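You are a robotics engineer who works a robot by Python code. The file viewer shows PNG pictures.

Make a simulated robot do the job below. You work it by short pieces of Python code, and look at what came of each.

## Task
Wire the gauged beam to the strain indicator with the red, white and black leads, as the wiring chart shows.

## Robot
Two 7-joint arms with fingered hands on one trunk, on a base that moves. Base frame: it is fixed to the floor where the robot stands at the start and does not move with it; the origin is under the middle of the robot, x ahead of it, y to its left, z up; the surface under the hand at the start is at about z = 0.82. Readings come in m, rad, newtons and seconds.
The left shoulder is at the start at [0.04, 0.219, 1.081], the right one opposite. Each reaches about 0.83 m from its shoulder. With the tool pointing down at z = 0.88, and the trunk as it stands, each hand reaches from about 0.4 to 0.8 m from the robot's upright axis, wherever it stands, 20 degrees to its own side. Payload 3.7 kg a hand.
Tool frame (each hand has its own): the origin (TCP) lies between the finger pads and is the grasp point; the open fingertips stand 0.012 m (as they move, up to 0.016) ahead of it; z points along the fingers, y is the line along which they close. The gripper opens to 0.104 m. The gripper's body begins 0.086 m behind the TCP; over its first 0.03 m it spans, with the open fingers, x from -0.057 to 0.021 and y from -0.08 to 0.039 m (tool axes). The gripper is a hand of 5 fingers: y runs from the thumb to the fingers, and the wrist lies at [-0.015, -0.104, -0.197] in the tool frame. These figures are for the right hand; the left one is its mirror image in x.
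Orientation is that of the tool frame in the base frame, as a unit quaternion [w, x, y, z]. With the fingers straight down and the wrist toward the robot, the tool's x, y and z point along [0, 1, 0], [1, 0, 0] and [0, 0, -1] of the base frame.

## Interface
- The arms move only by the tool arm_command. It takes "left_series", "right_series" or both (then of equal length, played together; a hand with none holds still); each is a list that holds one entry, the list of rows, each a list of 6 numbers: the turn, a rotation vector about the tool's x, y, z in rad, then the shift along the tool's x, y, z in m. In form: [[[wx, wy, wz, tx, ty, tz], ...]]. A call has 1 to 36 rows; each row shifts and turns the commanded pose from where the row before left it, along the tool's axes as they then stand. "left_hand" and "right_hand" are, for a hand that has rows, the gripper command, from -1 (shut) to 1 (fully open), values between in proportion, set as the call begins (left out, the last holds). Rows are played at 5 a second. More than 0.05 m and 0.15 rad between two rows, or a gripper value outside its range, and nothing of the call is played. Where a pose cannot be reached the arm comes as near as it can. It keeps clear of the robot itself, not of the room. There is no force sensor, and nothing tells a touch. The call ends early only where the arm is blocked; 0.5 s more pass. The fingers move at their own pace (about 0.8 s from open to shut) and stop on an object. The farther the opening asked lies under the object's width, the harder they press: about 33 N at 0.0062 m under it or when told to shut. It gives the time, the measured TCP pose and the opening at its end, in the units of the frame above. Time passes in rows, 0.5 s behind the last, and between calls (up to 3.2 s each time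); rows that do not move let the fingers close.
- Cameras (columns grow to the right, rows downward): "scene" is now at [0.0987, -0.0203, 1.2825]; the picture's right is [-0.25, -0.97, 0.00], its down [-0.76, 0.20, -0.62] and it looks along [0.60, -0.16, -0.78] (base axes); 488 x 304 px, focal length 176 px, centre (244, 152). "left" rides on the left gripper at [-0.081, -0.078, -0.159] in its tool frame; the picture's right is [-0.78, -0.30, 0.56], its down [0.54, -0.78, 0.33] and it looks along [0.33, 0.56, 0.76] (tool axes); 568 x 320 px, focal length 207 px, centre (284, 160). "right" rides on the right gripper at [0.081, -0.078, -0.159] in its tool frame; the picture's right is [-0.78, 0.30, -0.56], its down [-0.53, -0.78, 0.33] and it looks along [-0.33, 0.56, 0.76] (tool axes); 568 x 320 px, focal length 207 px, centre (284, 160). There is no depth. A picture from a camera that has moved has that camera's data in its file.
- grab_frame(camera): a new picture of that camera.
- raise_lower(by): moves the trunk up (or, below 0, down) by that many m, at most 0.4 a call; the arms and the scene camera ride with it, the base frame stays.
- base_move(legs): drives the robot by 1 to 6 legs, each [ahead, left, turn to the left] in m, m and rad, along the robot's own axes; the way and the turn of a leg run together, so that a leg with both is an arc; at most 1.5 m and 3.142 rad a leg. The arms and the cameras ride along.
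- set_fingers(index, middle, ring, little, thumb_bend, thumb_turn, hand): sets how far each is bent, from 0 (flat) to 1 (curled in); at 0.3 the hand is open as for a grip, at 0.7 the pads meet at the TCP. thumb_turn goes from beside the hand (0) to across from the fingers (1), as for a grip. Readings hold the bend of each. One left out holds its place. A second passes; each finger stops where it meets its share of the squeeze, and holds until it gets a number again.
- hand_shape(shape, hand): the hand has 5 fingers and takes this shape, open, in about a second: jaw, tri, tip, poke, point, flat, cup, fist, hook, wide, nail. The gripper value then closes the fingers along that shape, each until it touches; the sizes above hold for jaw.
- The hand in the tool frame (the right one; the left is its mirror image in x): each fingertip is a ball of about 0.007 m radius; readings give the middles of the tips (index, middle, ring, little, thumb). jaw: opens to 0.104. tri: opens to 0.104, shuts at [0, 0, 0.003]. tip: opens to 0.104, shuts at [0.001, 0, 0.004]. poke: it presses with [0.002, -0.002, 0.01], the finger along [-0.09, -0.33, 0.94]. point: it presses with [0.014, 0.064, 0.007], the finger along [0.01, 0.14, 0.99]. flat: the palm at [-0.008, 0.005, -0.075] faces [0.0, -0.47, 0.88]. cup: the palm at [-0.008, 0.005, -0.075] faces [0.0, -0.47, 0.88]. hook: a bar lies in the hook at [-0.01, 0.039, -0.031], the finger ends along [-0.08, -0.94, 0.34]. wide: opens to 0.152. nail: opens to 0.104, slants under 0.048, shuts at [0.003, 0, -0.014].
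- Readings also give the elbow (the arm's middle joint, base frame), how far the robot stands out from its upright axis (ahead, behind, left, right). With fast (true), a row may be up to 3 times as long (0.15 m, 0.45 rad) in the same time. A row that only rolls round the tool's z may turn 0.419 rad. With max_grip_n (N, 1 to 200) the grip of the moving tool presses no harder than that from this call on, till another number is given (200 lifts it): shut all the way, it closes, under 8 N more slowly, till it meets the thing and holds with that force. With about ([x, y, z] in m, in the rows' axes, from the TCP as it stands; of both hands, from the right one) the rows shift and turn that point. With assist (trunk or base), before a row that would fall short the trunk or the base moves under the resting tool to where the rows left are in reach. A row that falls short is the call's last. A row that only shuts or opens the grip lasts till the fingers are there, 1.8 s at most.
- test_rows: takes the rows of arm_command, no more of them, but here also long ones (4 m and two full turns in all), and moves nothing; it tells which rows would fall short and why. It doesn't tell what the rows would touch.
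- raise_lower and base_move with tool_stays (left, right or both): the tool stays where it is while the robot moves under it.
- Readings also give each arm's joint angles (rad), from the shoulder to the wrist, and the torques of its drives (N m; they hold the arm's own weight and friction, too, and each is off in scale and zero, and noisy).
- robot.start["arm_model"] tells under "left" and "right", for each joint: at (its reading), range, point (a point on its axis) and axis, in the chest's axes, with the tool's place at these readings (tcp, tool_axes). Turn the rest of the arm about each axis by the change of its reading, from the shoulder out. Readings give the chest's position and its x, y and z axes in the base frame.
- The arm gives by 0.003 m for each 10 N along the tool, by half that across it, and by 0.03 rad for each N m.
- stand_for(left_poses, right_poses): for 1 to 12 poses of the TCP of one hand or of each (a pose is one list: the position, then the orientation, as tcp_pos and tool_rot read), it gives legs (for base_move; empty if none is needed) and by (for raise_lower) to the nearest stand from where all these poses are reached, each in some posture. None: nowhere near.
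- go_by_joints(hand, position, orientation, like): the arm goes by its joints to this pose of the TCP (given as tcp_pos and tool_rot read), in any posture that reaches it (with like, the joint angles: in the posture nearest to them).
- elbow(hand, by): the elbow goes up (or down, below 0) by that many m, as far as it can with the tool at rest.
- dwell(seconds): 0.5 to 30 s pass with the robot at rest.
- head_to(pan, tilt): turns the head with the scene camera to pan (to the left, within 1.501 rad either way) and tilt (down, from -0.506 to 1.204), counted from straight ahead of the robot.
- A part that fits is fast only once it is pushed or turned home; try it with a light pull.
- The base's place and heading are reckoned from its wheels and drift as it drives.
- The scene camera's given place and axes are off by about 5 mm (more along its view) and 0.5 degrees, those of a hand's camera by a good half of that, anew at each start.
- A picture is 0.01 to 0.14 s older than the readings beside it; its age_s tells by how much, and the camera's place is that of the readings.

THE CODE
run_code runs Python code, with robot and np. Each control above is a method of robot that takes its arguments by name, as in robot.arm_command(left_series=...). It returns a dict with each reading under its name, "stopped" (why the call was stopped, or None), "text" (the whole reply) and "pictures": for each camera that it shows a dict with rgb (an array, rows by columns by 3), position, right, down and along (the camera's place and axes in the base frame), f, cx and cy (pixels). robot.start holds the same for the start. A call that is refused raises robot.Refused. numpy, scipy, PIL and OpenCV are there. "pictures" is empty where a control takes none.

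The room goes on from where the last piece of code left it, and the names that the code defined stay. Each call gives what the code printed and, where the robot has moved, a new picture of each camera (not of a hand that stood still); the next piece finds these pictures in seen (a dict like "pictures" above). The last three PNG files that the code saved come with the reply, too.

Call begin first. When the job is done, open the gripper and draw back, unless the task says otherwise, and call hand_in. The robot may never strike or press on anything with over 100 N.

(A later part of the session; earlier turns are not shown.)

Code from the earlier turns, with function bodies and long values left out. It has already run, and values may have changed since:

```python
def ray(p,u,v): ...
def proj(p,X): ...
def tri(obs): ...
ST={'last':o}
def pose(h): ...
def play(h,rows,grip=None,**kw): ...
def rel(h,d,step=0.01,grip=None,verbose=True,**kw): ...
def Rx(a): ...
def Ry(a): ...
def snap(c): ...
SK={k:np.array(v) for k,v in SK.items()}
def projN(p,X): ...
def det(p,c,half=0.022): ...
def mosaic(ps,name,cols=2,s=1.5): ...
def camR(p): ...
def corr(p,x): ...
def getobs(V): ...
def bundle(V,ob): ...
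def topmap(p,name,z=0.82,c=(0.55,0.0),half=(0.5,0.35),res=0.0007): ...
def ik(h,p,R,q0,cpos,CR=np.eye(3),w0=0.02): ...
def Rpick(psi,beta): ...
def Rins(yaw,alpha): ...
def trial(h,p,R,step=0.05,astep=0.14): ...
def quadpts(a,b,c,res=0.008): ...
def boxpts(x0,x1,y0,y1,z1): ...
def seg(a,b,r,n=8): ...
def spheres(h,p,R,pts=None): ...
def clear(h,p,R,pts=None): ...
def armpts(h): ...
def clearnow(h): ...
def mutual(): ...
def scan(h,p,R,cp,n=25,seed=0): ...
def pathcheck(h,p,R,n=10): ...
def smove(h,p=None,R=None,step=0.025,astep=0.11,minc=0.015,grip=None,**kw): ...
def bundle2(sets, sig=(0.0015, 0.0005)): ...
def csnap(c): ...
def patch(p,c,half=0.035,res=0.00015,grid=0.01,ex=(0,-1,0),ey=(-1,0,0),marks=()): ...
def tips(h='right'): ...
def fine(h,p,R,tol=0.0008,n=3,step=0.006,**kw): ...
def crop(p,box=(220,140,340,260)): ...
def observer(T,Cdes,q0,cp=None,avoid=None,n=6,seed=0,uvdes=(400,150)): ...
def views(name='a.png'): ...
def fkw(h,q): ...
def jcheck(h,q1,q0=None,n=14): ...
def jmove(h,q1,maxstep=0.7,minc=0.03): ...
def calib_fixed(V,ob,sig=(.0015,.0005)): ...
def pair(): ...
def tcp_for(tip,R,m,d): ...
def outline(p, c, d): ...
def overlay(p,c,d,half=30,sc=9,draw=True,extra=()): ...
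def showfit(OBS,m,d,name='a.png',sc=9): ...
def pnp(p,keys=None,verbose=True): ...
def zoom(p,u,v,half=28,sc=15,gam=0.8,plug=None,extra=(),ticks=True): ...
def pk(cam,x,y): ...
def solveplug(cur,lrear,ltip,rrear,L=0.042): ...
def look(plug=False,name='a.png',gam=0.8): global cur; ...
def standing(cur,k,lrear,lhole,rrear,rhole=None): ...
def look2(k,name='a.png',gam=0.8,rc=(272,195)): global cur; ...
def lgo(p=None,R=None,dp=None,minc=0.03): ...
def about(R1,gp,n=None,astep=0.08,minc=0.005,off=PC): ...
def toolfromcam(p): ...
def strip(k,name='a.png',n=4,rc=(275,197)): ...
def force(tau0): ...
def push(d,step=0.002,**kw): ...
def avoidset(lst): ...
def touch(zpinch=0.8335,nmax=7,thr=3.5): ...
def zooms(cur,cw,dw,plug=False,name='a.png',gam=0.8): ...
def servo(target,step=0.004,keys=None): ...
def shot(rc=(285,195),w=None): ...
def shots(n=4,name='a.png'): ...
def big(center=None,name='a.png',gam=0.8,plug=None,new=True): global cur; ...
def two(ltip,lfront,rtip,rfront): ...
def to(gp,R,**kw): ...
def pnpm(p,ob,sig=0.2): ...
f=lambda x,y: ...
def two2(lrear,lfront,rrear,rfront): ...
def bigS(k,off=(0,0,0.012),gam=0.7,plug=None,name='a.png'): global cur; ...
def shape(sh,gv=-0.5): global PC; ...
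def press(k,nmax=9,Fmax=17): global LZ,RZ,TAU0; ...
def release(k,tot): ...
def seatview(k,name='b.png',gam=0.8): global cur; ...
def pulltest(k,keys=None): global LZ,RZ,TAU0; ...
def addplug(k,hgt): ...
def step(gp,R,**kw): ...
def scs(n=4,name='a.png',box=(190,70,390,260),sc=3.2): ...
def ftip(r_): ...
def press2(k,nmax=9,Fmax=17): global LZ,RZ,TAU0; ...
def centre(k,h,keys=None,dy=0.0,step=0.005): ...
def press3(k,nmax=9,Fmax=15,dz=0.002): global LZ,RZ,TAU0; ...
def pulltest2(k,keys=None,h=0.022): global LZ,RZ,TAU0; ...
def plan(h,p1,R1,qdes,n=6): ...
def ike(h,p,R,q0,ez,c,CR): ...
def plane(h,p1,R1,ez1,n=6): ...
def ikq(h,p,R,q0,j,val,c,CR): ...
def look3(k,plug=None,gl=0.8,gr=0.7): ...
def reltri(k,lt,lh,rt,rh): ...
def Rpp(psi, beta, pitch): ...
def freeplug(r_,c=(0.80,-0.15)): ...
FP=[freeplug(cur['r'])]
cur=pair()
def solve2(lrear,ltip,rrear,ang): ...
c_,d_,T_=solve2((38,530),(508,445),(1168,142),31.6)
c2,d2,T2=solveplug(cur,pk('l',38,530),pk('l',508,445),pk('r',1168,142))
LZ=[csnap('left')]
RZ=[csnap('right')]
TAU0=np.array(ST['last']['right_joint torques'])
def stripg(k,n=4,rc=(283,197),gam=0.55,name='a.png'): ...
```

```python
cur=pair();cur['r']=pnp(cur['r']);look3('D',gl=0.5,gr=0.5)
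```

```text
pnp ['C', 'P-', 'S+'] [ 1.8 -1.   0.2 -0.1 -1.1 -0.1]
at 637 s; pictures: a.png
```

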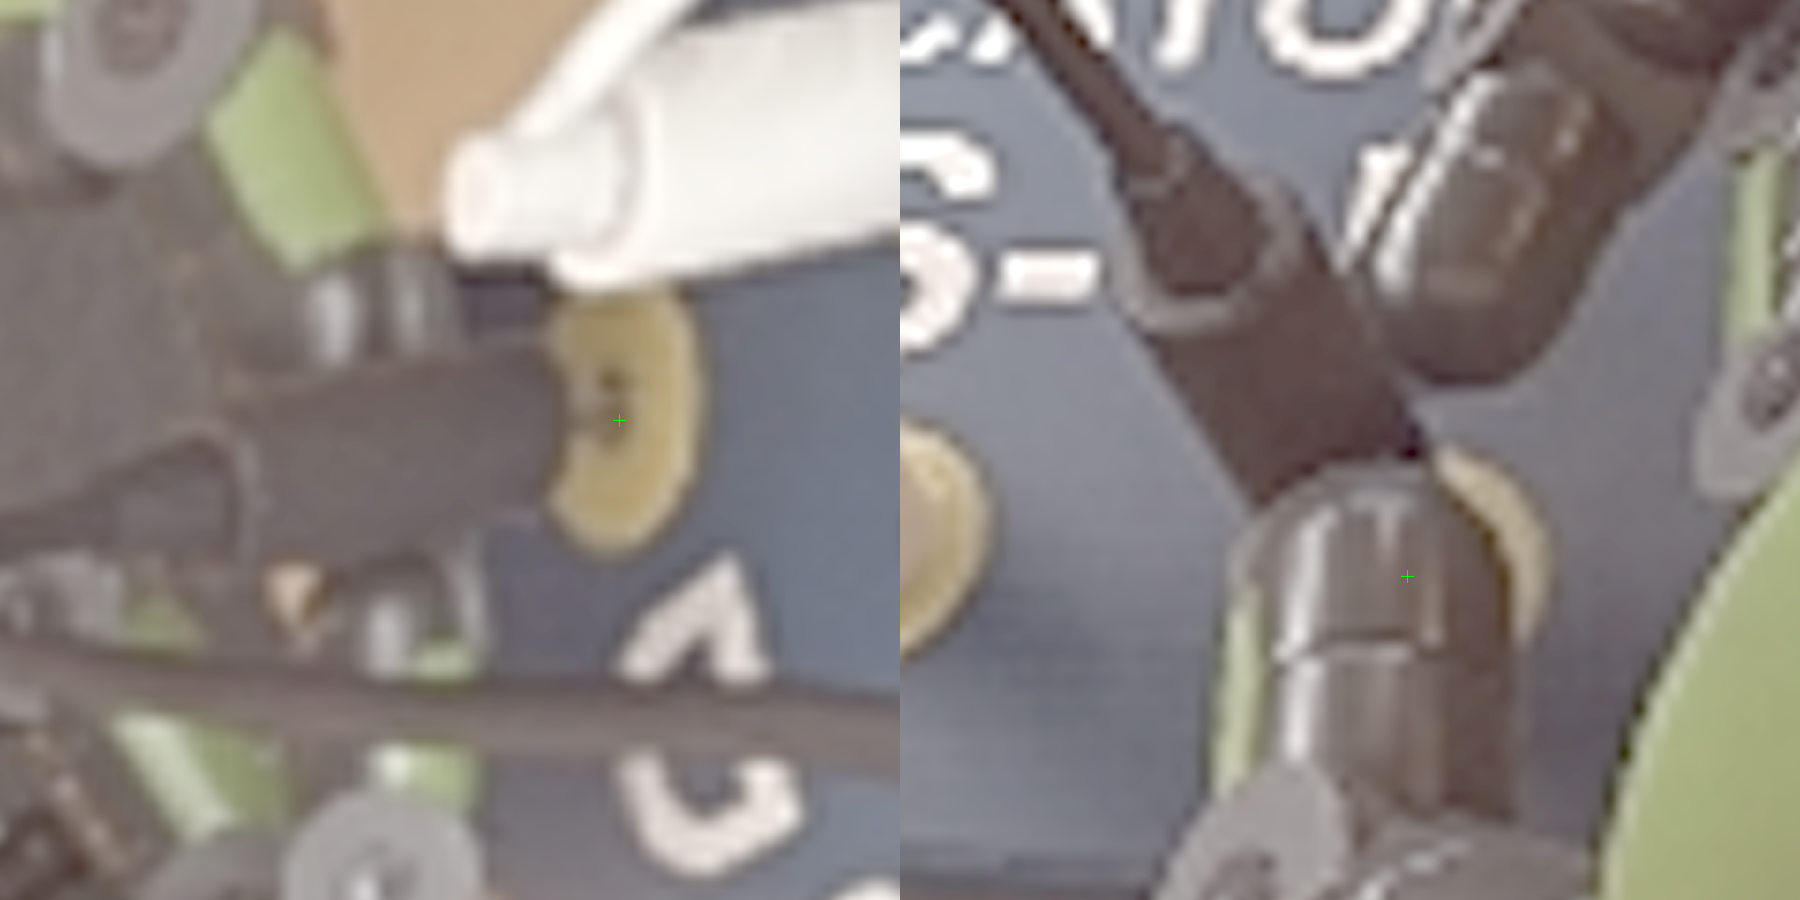

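```python
cur['l']=pnpm(cur['l'],[('D',pk('l',611,408))])
Pr,d=standing(cur,'D',pk('l',215,492),proj(cur['l'],SK['D']),pk('r',1210,250))
a,b=ftip(cur['r']);print('tips-SK',a-SK['D'],b-SK['D'],'mid',(a+b)/2-SK['D'],'rear',Pr-SK['D'])
look3('D',plug=(Pr+0.014*d,d),gl=0.5,gr=0.5);print(clearnow('right'))
```

```text
pnpm [-0.6  0.4  0.5  0.5  0.6  0.2] [0.02 0.03]
rear [ 0.4941 -0.3018  0.9058] [array([-0.1,  0.2]), array([-0.1,  0.2])] len above panel 0.03587721655869985 dir [-0.0385 -0.1208 -0.9919] tilt 7.2851346146527
tips-SK [ 0.0105 -0.0058  0.0192] [-0.0113 -0.0034  0.0186] mid [-0.0004 -0.0046  0.0189] rear [0.0014 0.0043 0.0356]
{'chart': (0.317, 9), 'beam': (0.27, 8), 'ind': (0.007, 7), 'sieve': (0.342, 7), 'stuff': (0.616, 8), 'plugA': (0.36, 8), 'plugP+': (0.161, 8), 'plugB': (0.323, 8), 'plugS-': (0.053, 8), 'table': (0.045, 6)}
at 637 s; pictures: a.png
```

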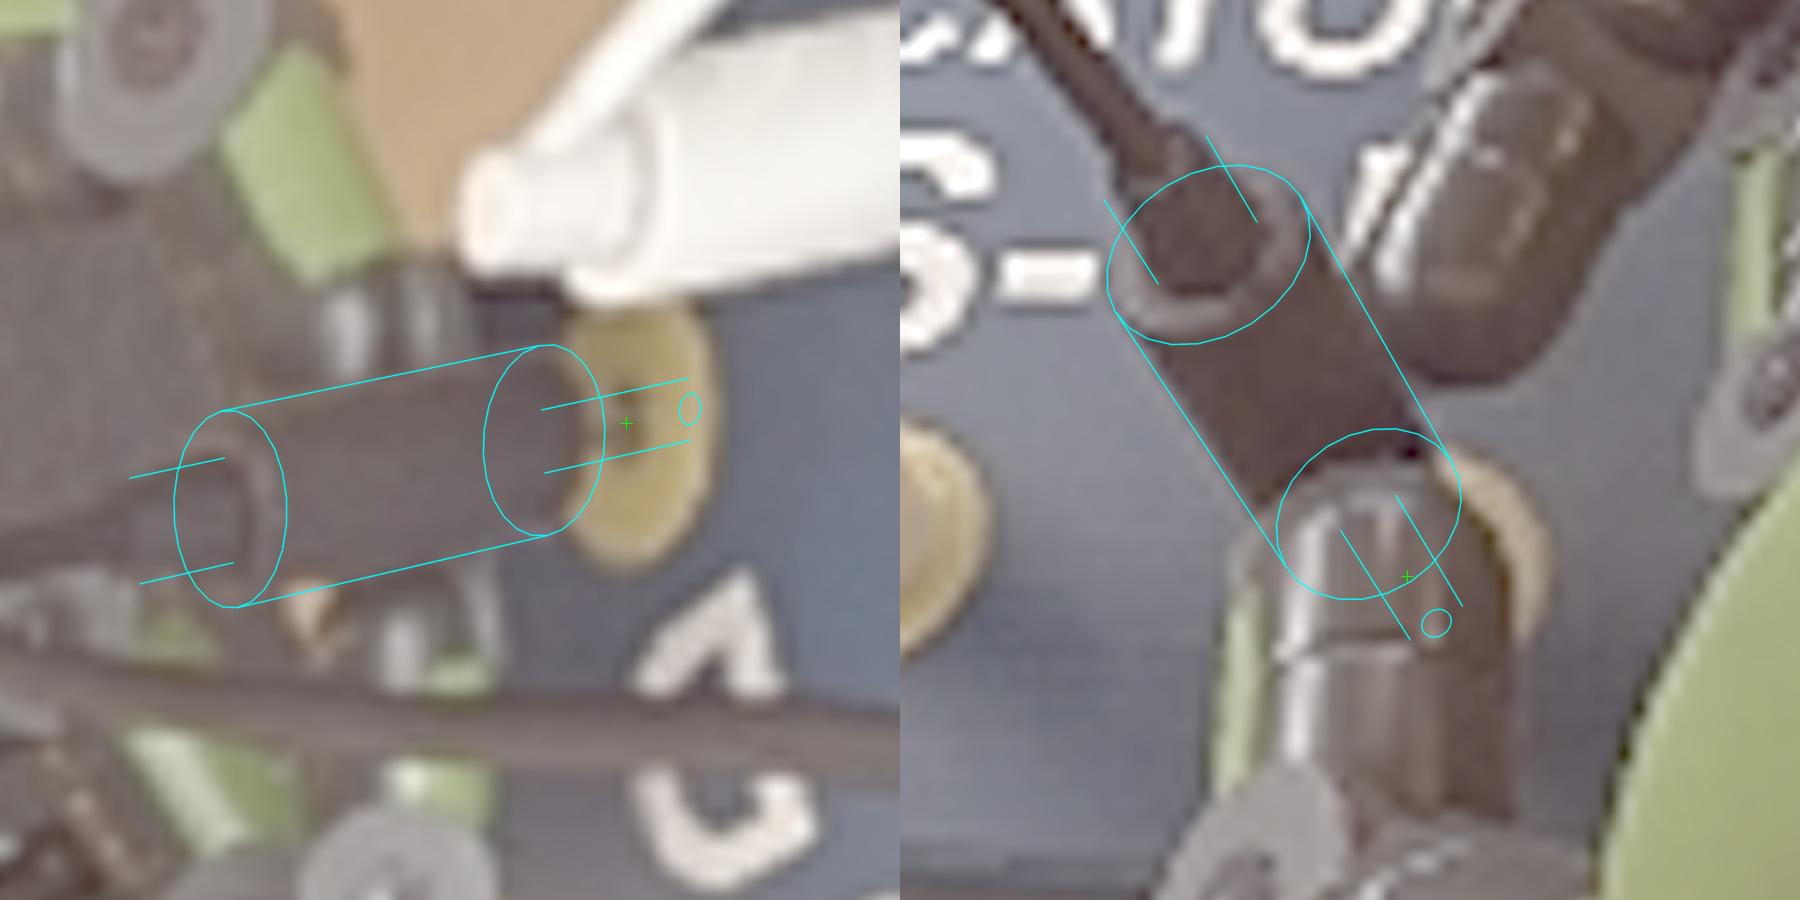

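```python
rel('right',[0,0.001,0.001],verbose=False)
o=play('right',[[0]*6]*5,grip=-0.6);LZ.append(csnap('left'));RZ.append(csnap('right'))
cur=pair();cur['r']=pnp(cur['r']);look3('D',gl=0.5,gr=0.5)
FP.append(freeplug(cur['r']));mosaic(FP[-3:],'b.png',3,1)
```

```text
pnp ['C', 'P-', 'S+'] [ 0.8 -2.   0.3 -1.3 -0.6 -0.3]
at 639 s; pictures: scene, right, a.png, b.png
```

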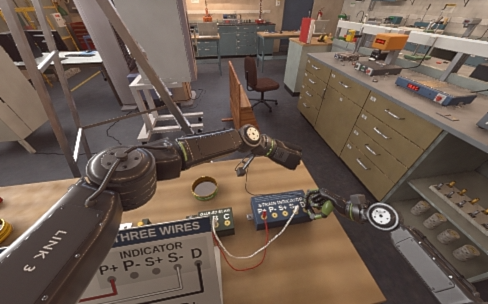

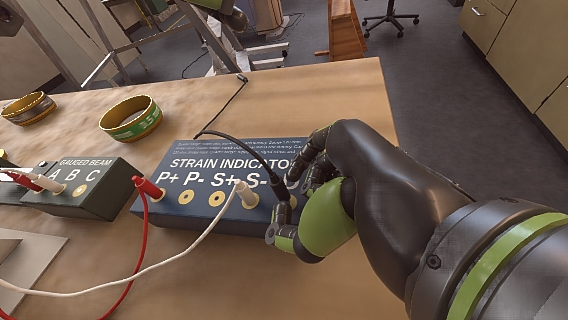

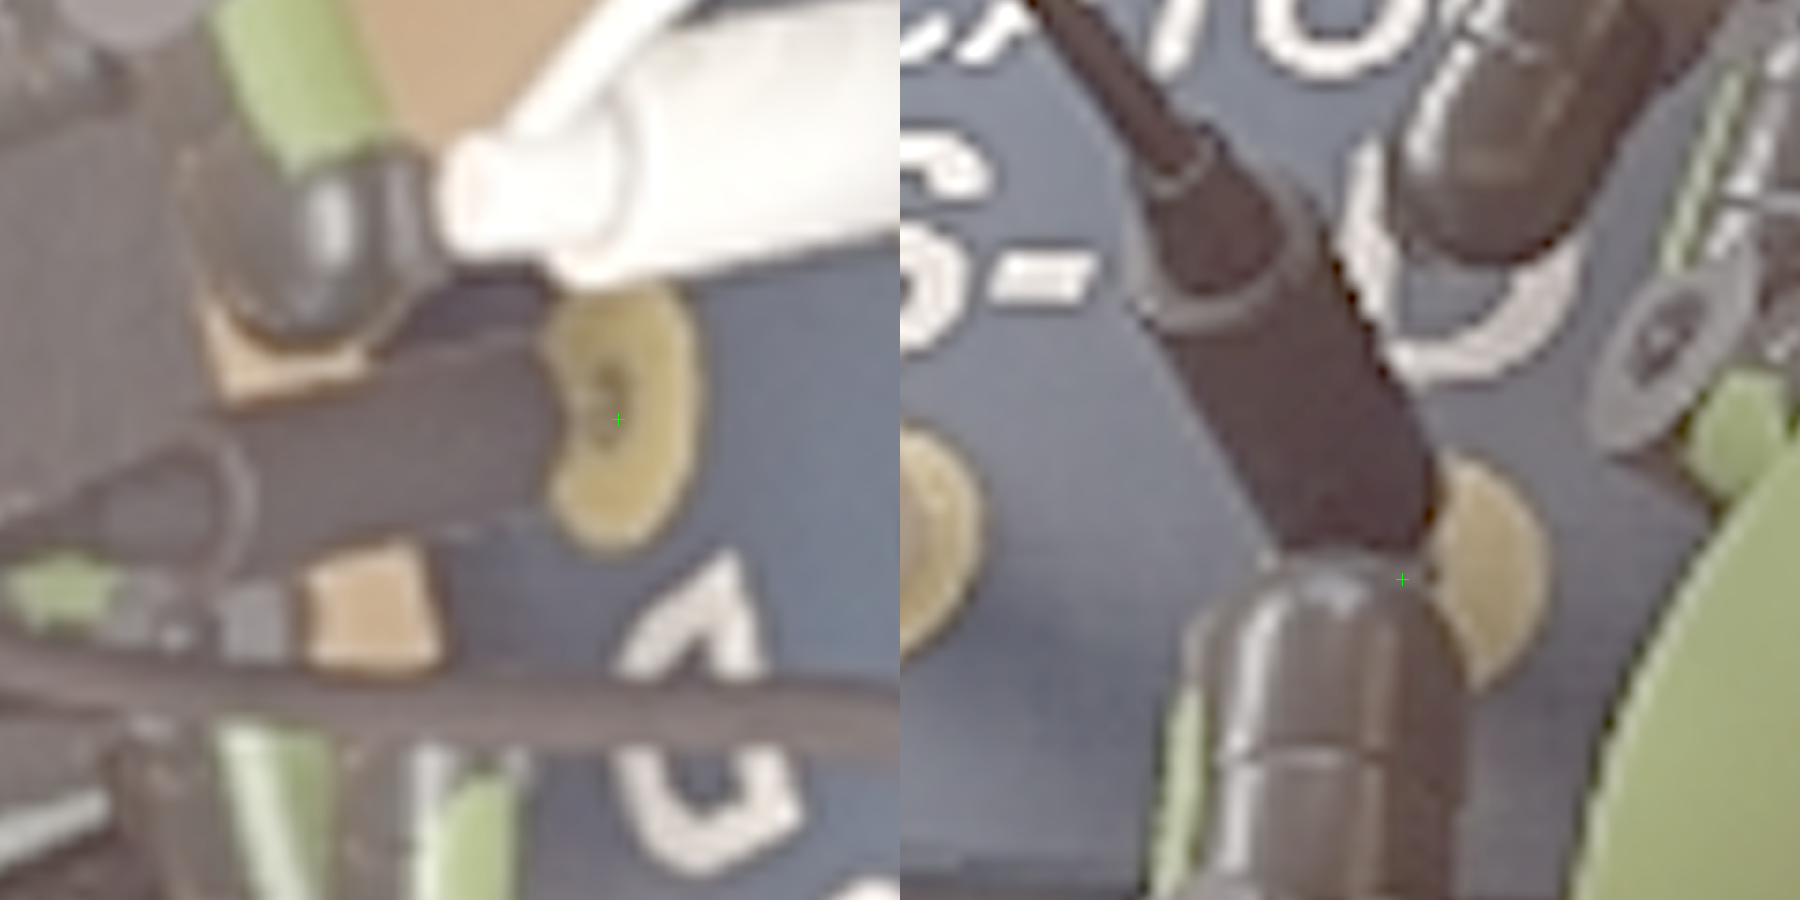

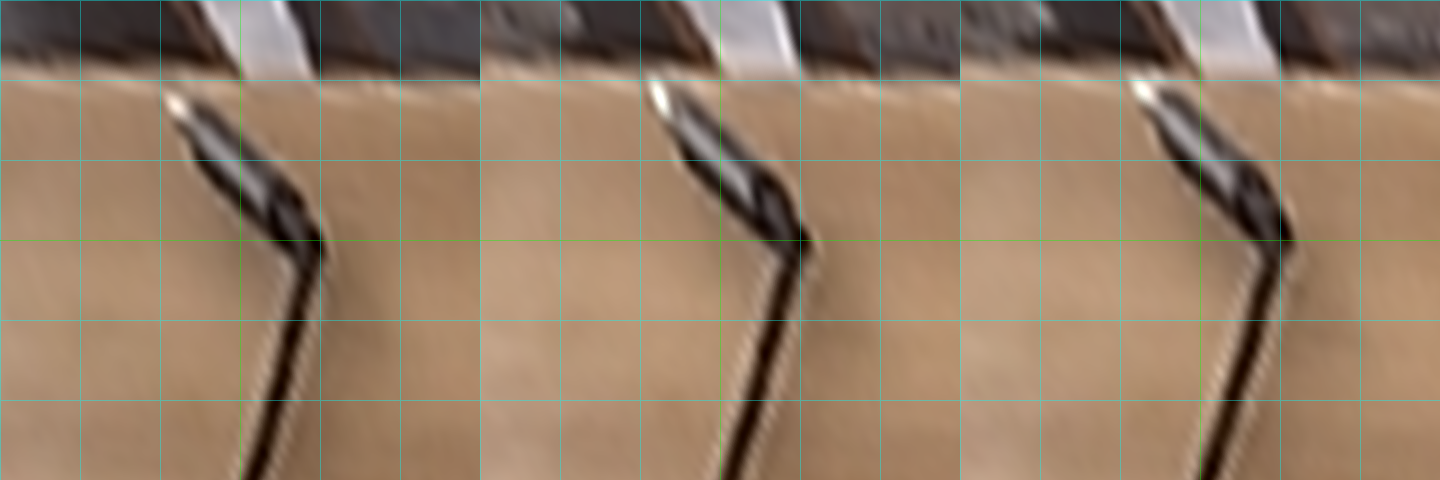

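```python
rel('right',[-0.003,-0.02,0.012],step=0.006)
ok=to(SK['D']+[-0.008,-0.045,0.085],Rins(-12,20),minc=0.005)
shape('tip',-0.55)
Rq=Rins(-15,0)
if ok: ok=to(SK['D']-Rq[:,0]*0.03+[0,0,0.065],Rq)
if ok: ok=to(SK['D']-Rq[:,0]*0.014+[0,0,0.05],Rq,step=0.01)
cur=pair();cur['r']=pnp(cur['r']);look3('D',gl=0.5,gr=0.5)
```

```text
right at [ 0.4925 -0.3225  0.8896] moved mm [ -2.4 -21.2  12.8] w 0.0214
right at [ 0.4865 -0.3502  0.9405] err mm [ 1.3 -1.1 -0.1] ang 0.0049 w 0.0214 q [-0.407, 1.021, 0.396, 2.222, 1.002, -1.096, 0.716]
right at [ 0.4831 -0.3336  0.9388] err mm [-1.7  2.   0. ] ang 0.0049 w 0.0226 q [0.002, 1.134, -0.113, 2.363, 0.628, -1.454, 1.002]
right at [ 0.4887 -0.3204  0.9222] err mm [-0.3 -0.2 -1.6] ang 0.0028 w 0.0226 q [0.059, 1.066, -0.209, 2.347, 0.555, -1.477, 1.002]
pnp ['P-', 'S+'] [ 0.1 -0.7 -0.1  0.1 -0.  -0.7]
at 648 s; pictures: scene, right, a.png
```

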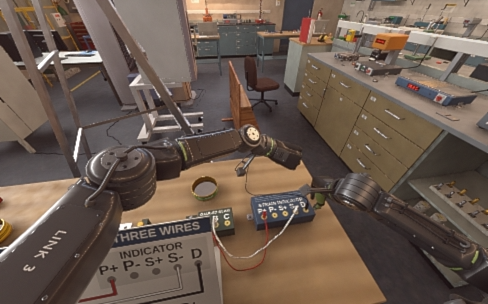

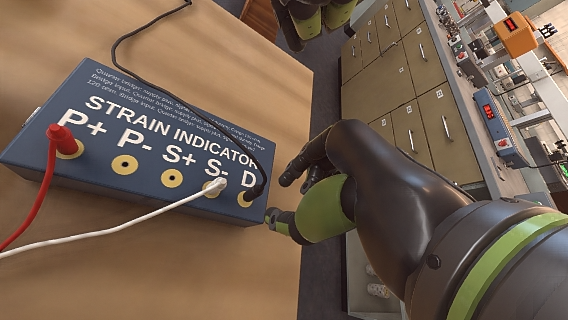

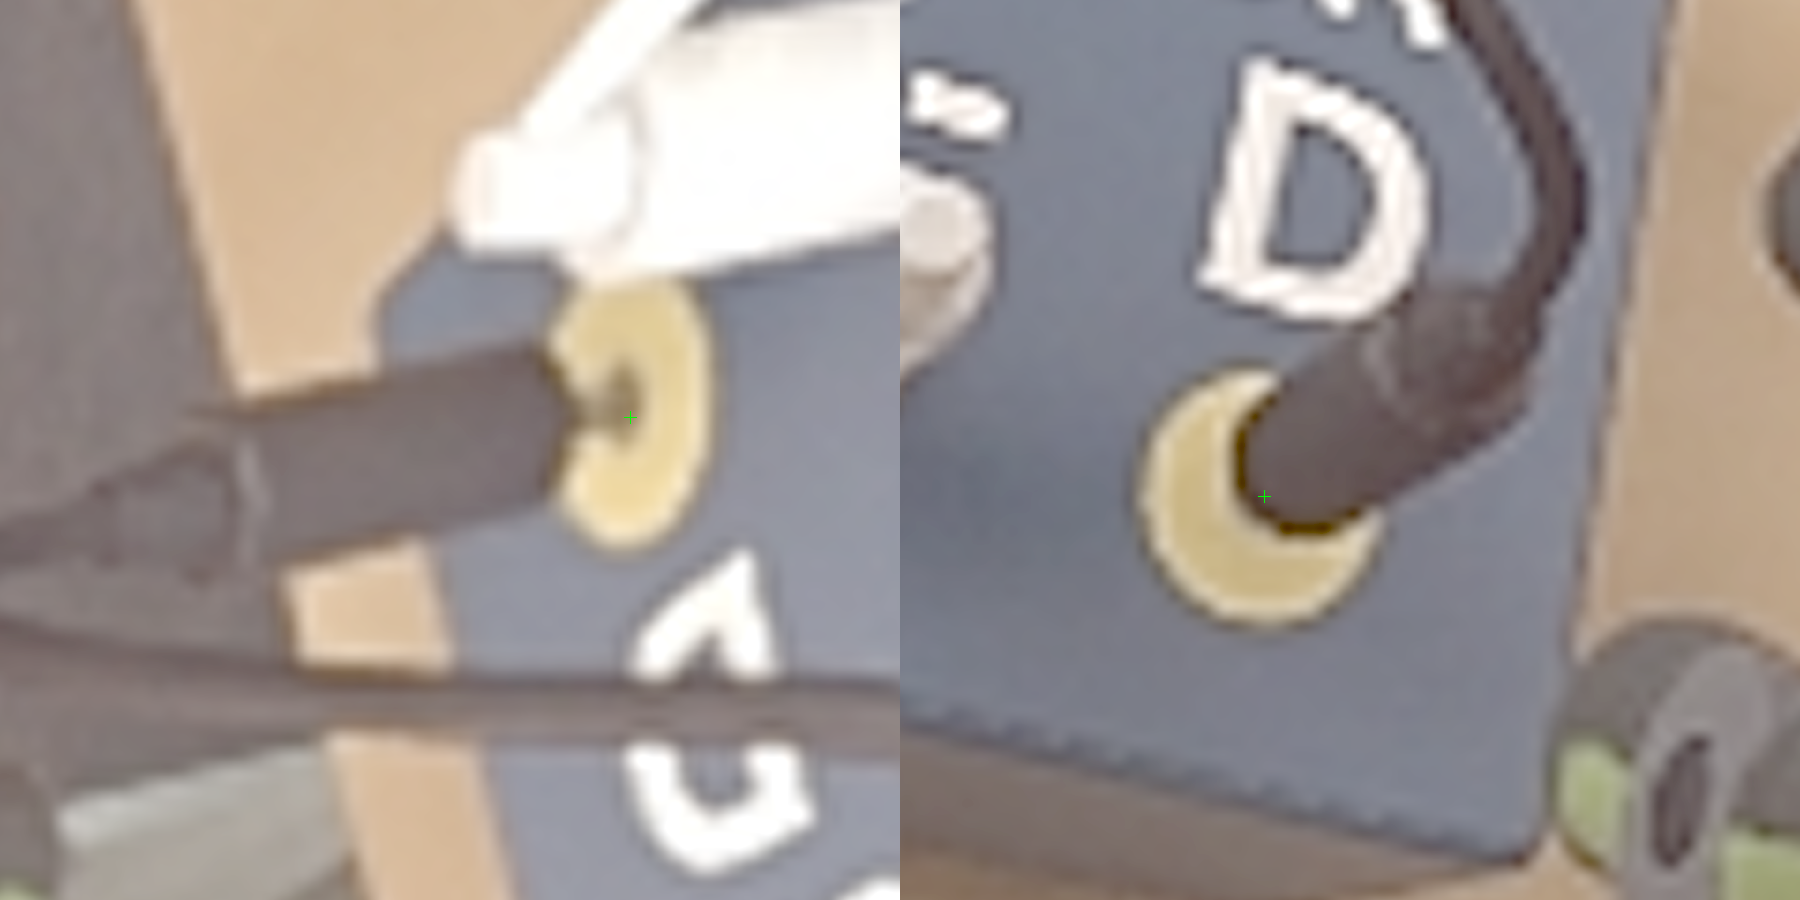

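```python
cur['l']=pnpm(cur['l'],[('D',pk('l',624,404))])
Pr,d=standing(cur,'D',pk('l',222,492),proj(cur['l'],SK['D']),pk('r',1452,358))
def centre2(tg,keys=None,step=0.004,tol=0.0007):
    for i in range(3):
        r_=pnp(csnap('right'),keys,verbose=False);a,b=ftip(r_);e=np.array(tg)-(a+b)/2
        print('err mm',np.round(-e*1000,1))
        if i and (np.linalg.norm(e[:2])<tol and abs(e[2])<0.001 or i==2): break
        rel('right',e,step=step,verbose=False)
K=['P-','S+']
centre2(Pr-d*0.008,K)
o=play('right',[[0]*6]*6,grip=-0.885,max_grip_n=15);ft=o['right_fingertips'];print(o['right_grip_width'],ft[0],ft[4])
cur=pair();cur['r']=pnp(cur['r']);big(SK['D']+[0,0,0.025],gam=0.5,new=False)
```

```text
pnpm [-0.6  0.3  0.4  0.4  0.6  0.2] [0.02 0.03]
rear [ 0.494  -0.3028  0.9059] [array([-0.2,  0.3]), array([-0.3,  0.2])] len above panel 0.035790978360305266 dir [-0.0356 -0.0934 -0.995 ] tilt 5.73836971657166
err mm [ -5.7 -18.4   5.8]
err mm [1.  0.3 0.8]
err mm [ 0.2 -0.3 -0.3]
0.0037 [0.0009, 0.0079, 0.0035] [0.0002, -0.0093, 0.0025]
pnp ['P-', 'S+'] [ 0.3 -1.4  0.7 -0.6 -0.4 -0.7]
at 653 s; pictures: scene, right, a.png
```

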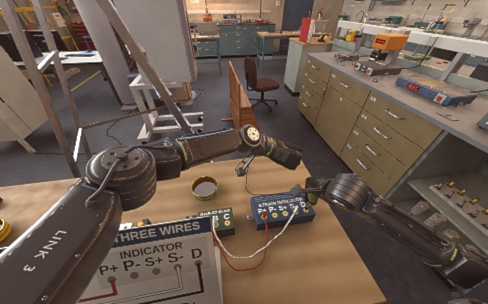

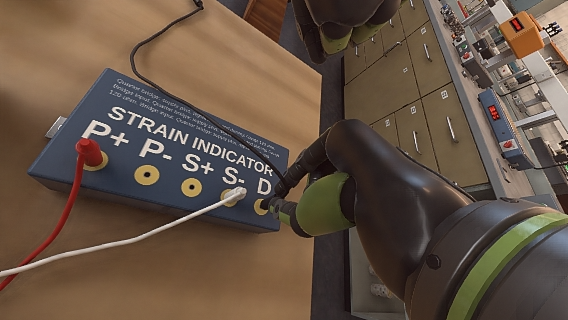

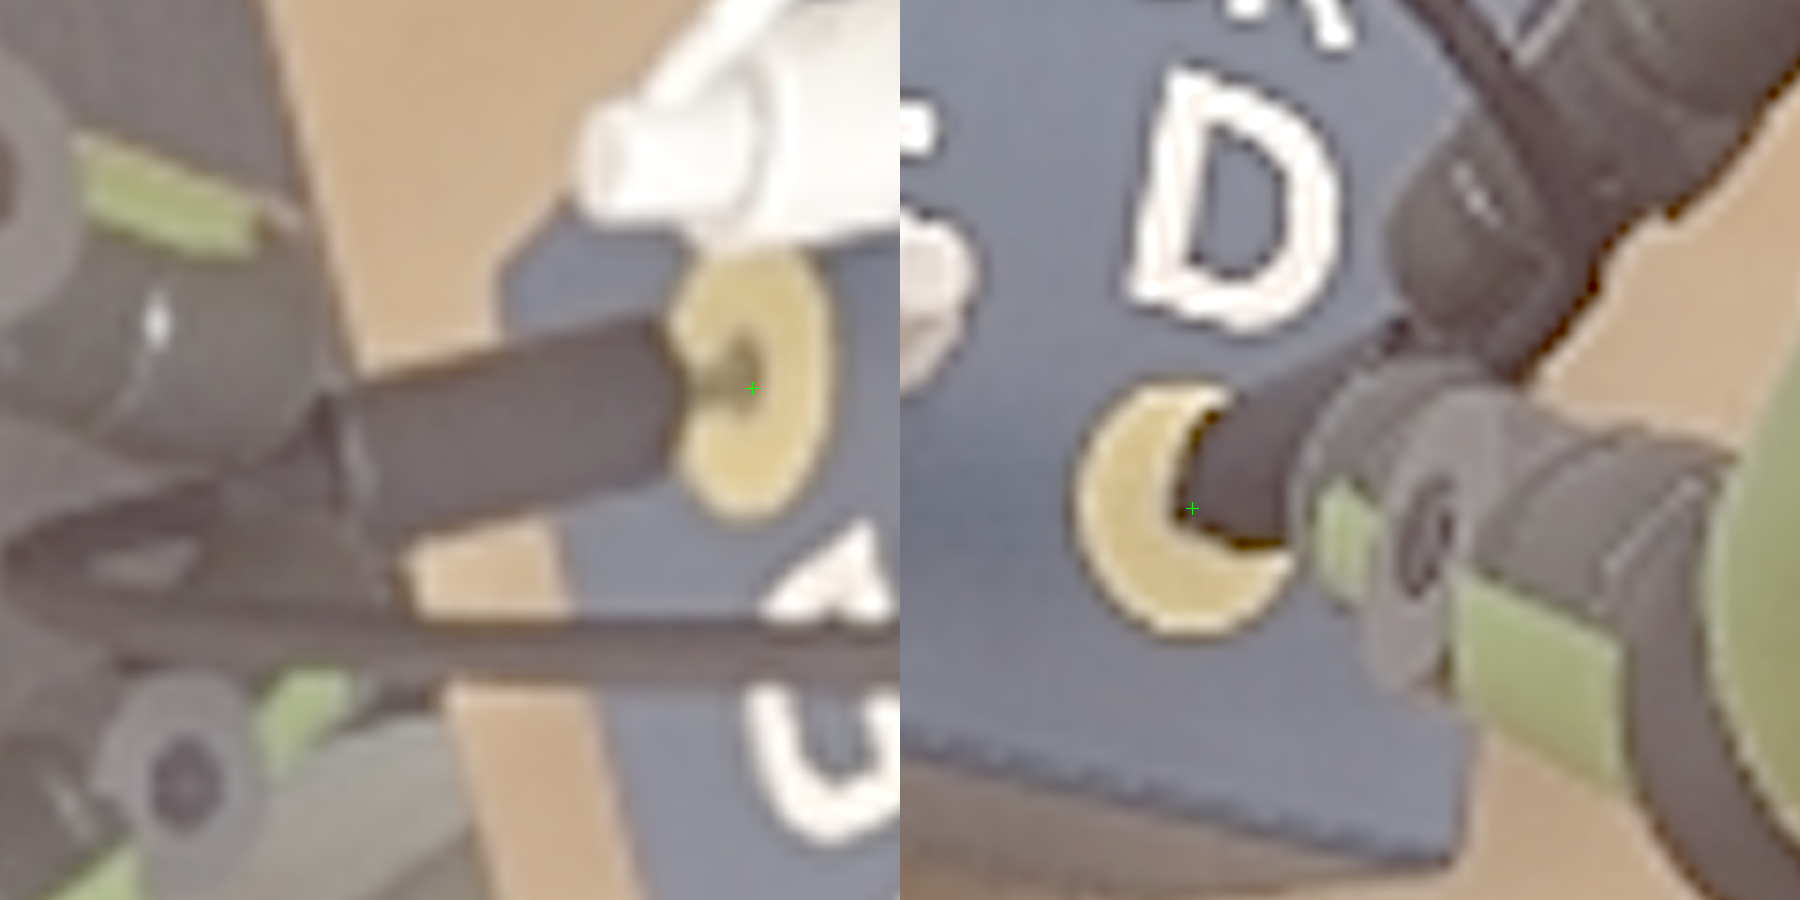

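```python
def press4(k,lat,nmax=15,Fmax=16,dz=0.002,ls=0.001):
    global TAU0,LZ,RZ
    p,R=pose('right');LZ=[csnap('left')];RZ=[csnap('right')];lat=np.array(lat,float)
    TAU0=np.array(ST['last']['right_joint torques']);tot=np.zeros(3);F=np.zeros(3);Fm=0
    for i in range(nmax):
        d=np.array([0,0,-dz])
        if F[2]<-3 and np.linalg.norm(lat)>1e-4:
            s=lat*min(1,ls/np.linalg.norm(lat));lat-=s;d=d+s
        if F[2]<-6: d=d-R[:,1]*0.0004
        tot+=d
        push(d,verbose=False);F=force(TAU0);ft=ST['last']['right_fingertips'];Fm=max(Fm,-F[2])
        if F[2]<-Fmax or abs(ft[0][0])>0.005 or abs(ft[4][0])>0.005 or (Fm>6 and -F[2]<Fm-5) or ft[0][1]-ft[4][1]>0.0225: break
    return tot
tot=press4('D',[-0.0014,-0.0036,0])
stripg('D',rc=(272,200),gam=0.5);FP.append(freeplug(pnp(RZ[-1],verbose=False)));mosaic(FP[-3:],'b.png',3,1)
```

```text
t 653.4 F [ 2.4 -0.  -3.7] [0.0009, 0.0079, 0.0035] [-0.0007, -0.0096, 0.0033]
   t 654.1 F [ 2.3  0.2 -3.4] [0.0009, 0.0079, 0.0035] [-0.0013, -0.0094, 0.0029]
   t 654.9 F [ 1.9 -0.1 -4.4] [0.0009, 0.0079, 0.0035] [-0.0013, -0.0094, 0.0029]
   t 655.6 F [ 1.8 -0.1 -5.9] [0.0009, 0.0079, 0.0035] [-0.0013, -0.0094, 0.0029]
   t 656.3 F [ 1.6 -0.3 -7.8] [0.0009, 0.0079, 0.0035] [-0.0013, -0.0094, 0.0029]
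   t 657.0 F [  2.4  -1.2 -10.7] [0.0009, 0.0079, 0.0035] [-0.0013, -0.0094, 0.0029]
   t 657.6 F [  1.6  -1.4 -11.1] [0.0009, 0.0079, 0.0035] [-0.0013, -0.0094, 0.0029]
   t 658.2 F [ 1.  -1.4 -9.5] [0.0009, 0.0079, 0.0035] [0.0, -0.0093, 0.0025]
   t 658.8 F [ -0.4  -1.3 -11.5] [0.0009, 0.0079, 0.0035] [0.0, -0.0093, 0.0025]
   t 659.6 F [ -1.1  -2.9 -13.6] [0.0013, 0.0089, 0.0041] [-0.0013, -0.0099, 0.0027]
   t 660.1 F [  1.   -2.8 -17.9] [0.0013, 0.0089, 0.0041] [-0.0013, -0.0099, 0.0027]
at 660 s; pictures: scene, right, a.png, b.png
```

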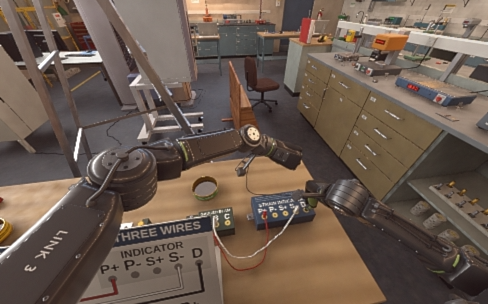

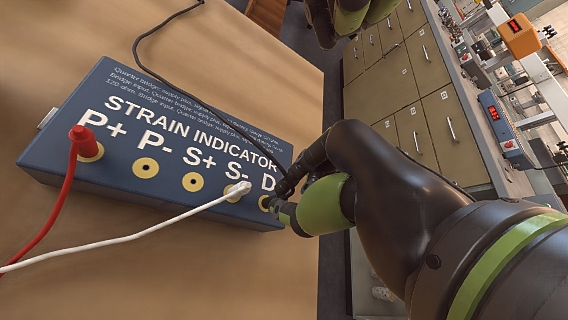

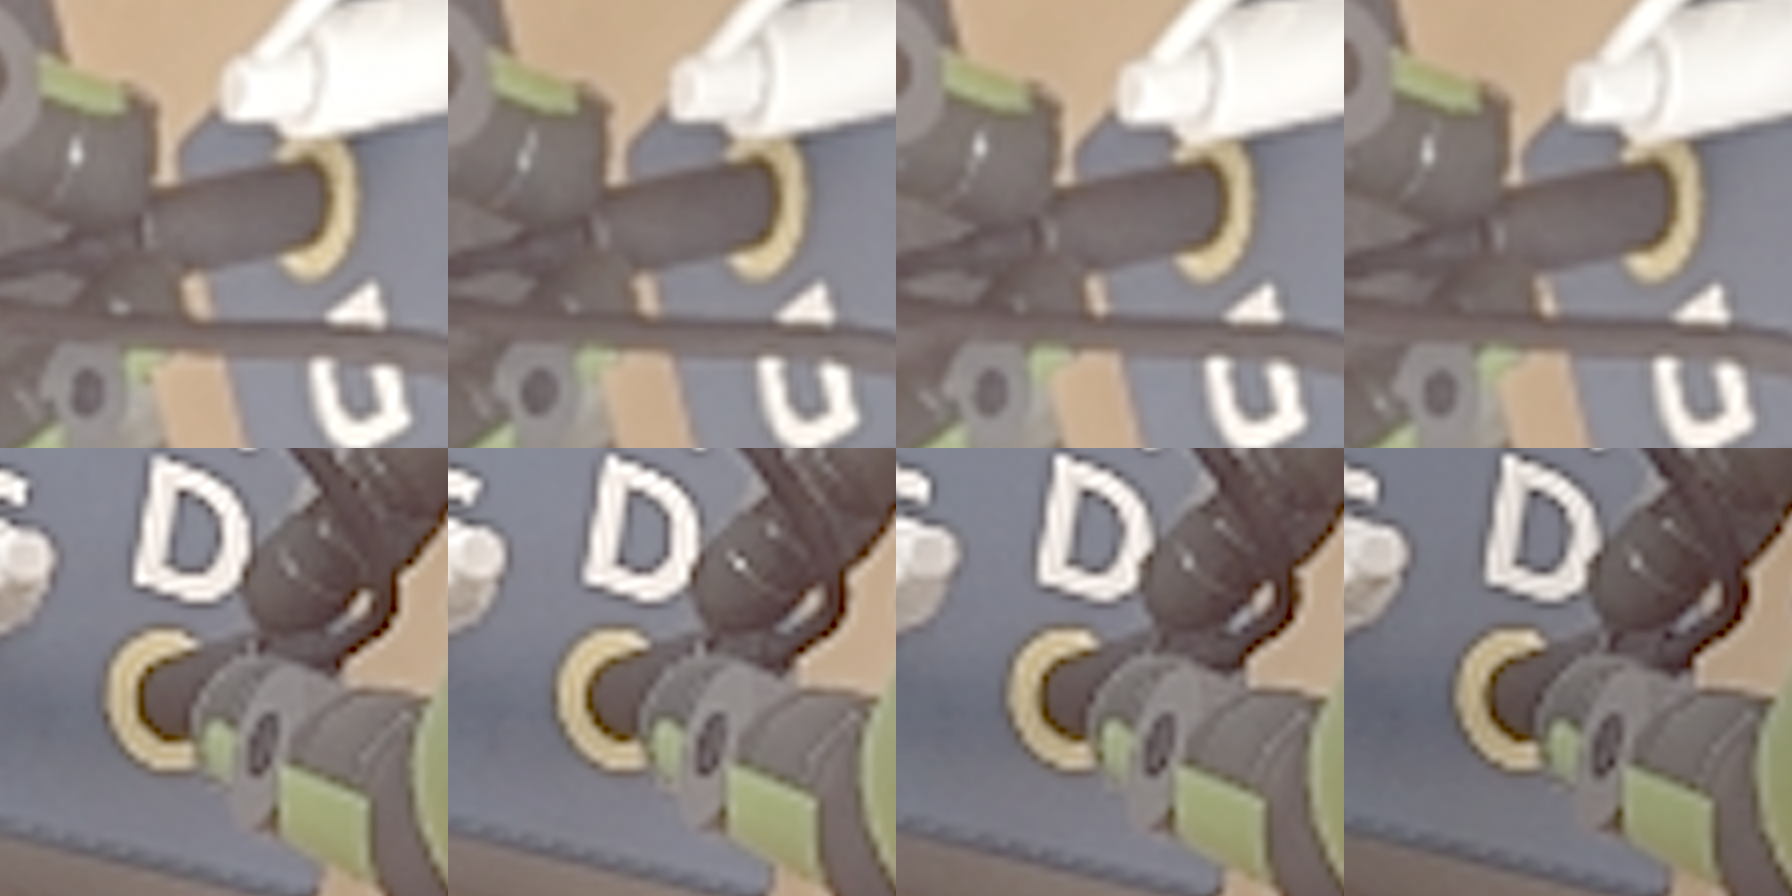

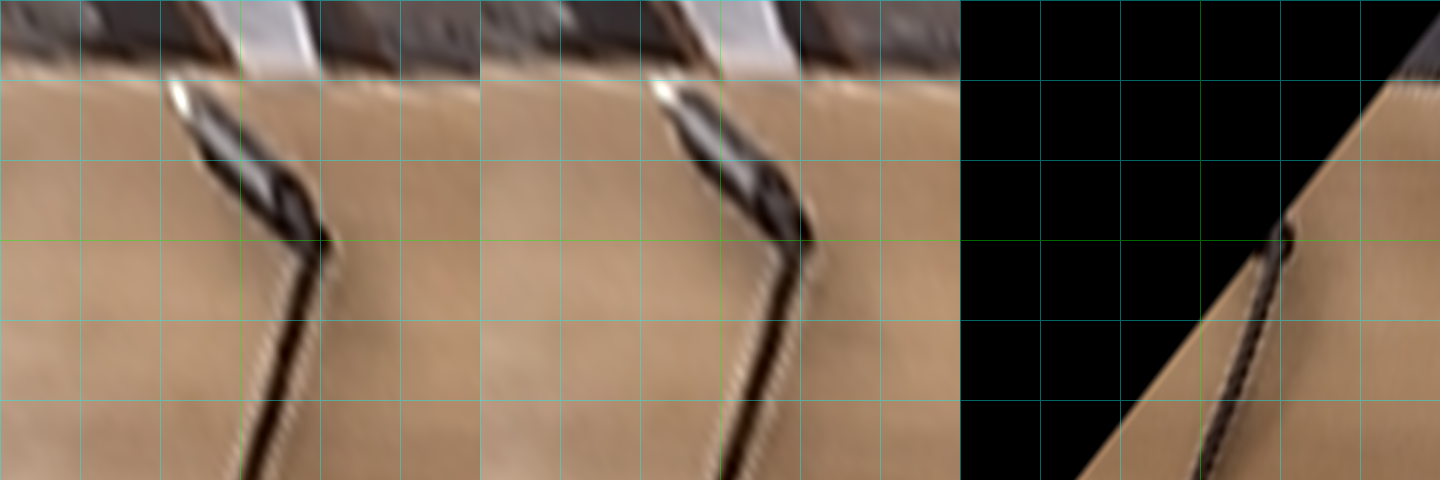

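```python
p,R=pose('right');rel('right',R[:,1]*0.002+[0,0,0.011],step=0.004,verbose=False)
play('right',[[0]*6]*3,grip=-0.55)
pulltest2('D',K,h=0.023)
stripg('D',rc=(272,200),gam=0.5,name='b.png')
p,R=pose('right');rel('right',-R[:,0]*0.015,step=0.008)
seatview('D',name='a.png',gam=0.5)
```

```text
tips-SK [19.4 -4.3 23.3] [-18.4   4.9  23.3] mid [ 0.5  0.3 23.3]
[0.0011, 0.0112, 0.0038] [0.0002, -0.0116, 0.003]
   t 667.0 F [-0.6 -0.3  4.1] [0.0011, 0.0112, 0.0038] [0.0002, -0.0116, 0.003]
   t 667.6 F [-1.7 -0.1  4.5] [0.0011, 0.0112, 0.0038] [0.0001, -0.0125, 0.0031]
right at [ 0.4892 -0.3204  0.9267] moved mm [ -5.4 -14.   -0.4] w 0.025
pnp: no sockets
pnp ['P-', 'S+'] [ 1.4  0.3  1.2  0.3 -1.  -0.1]
at 673 s; pictures: scene, right, b.png, a.png
```

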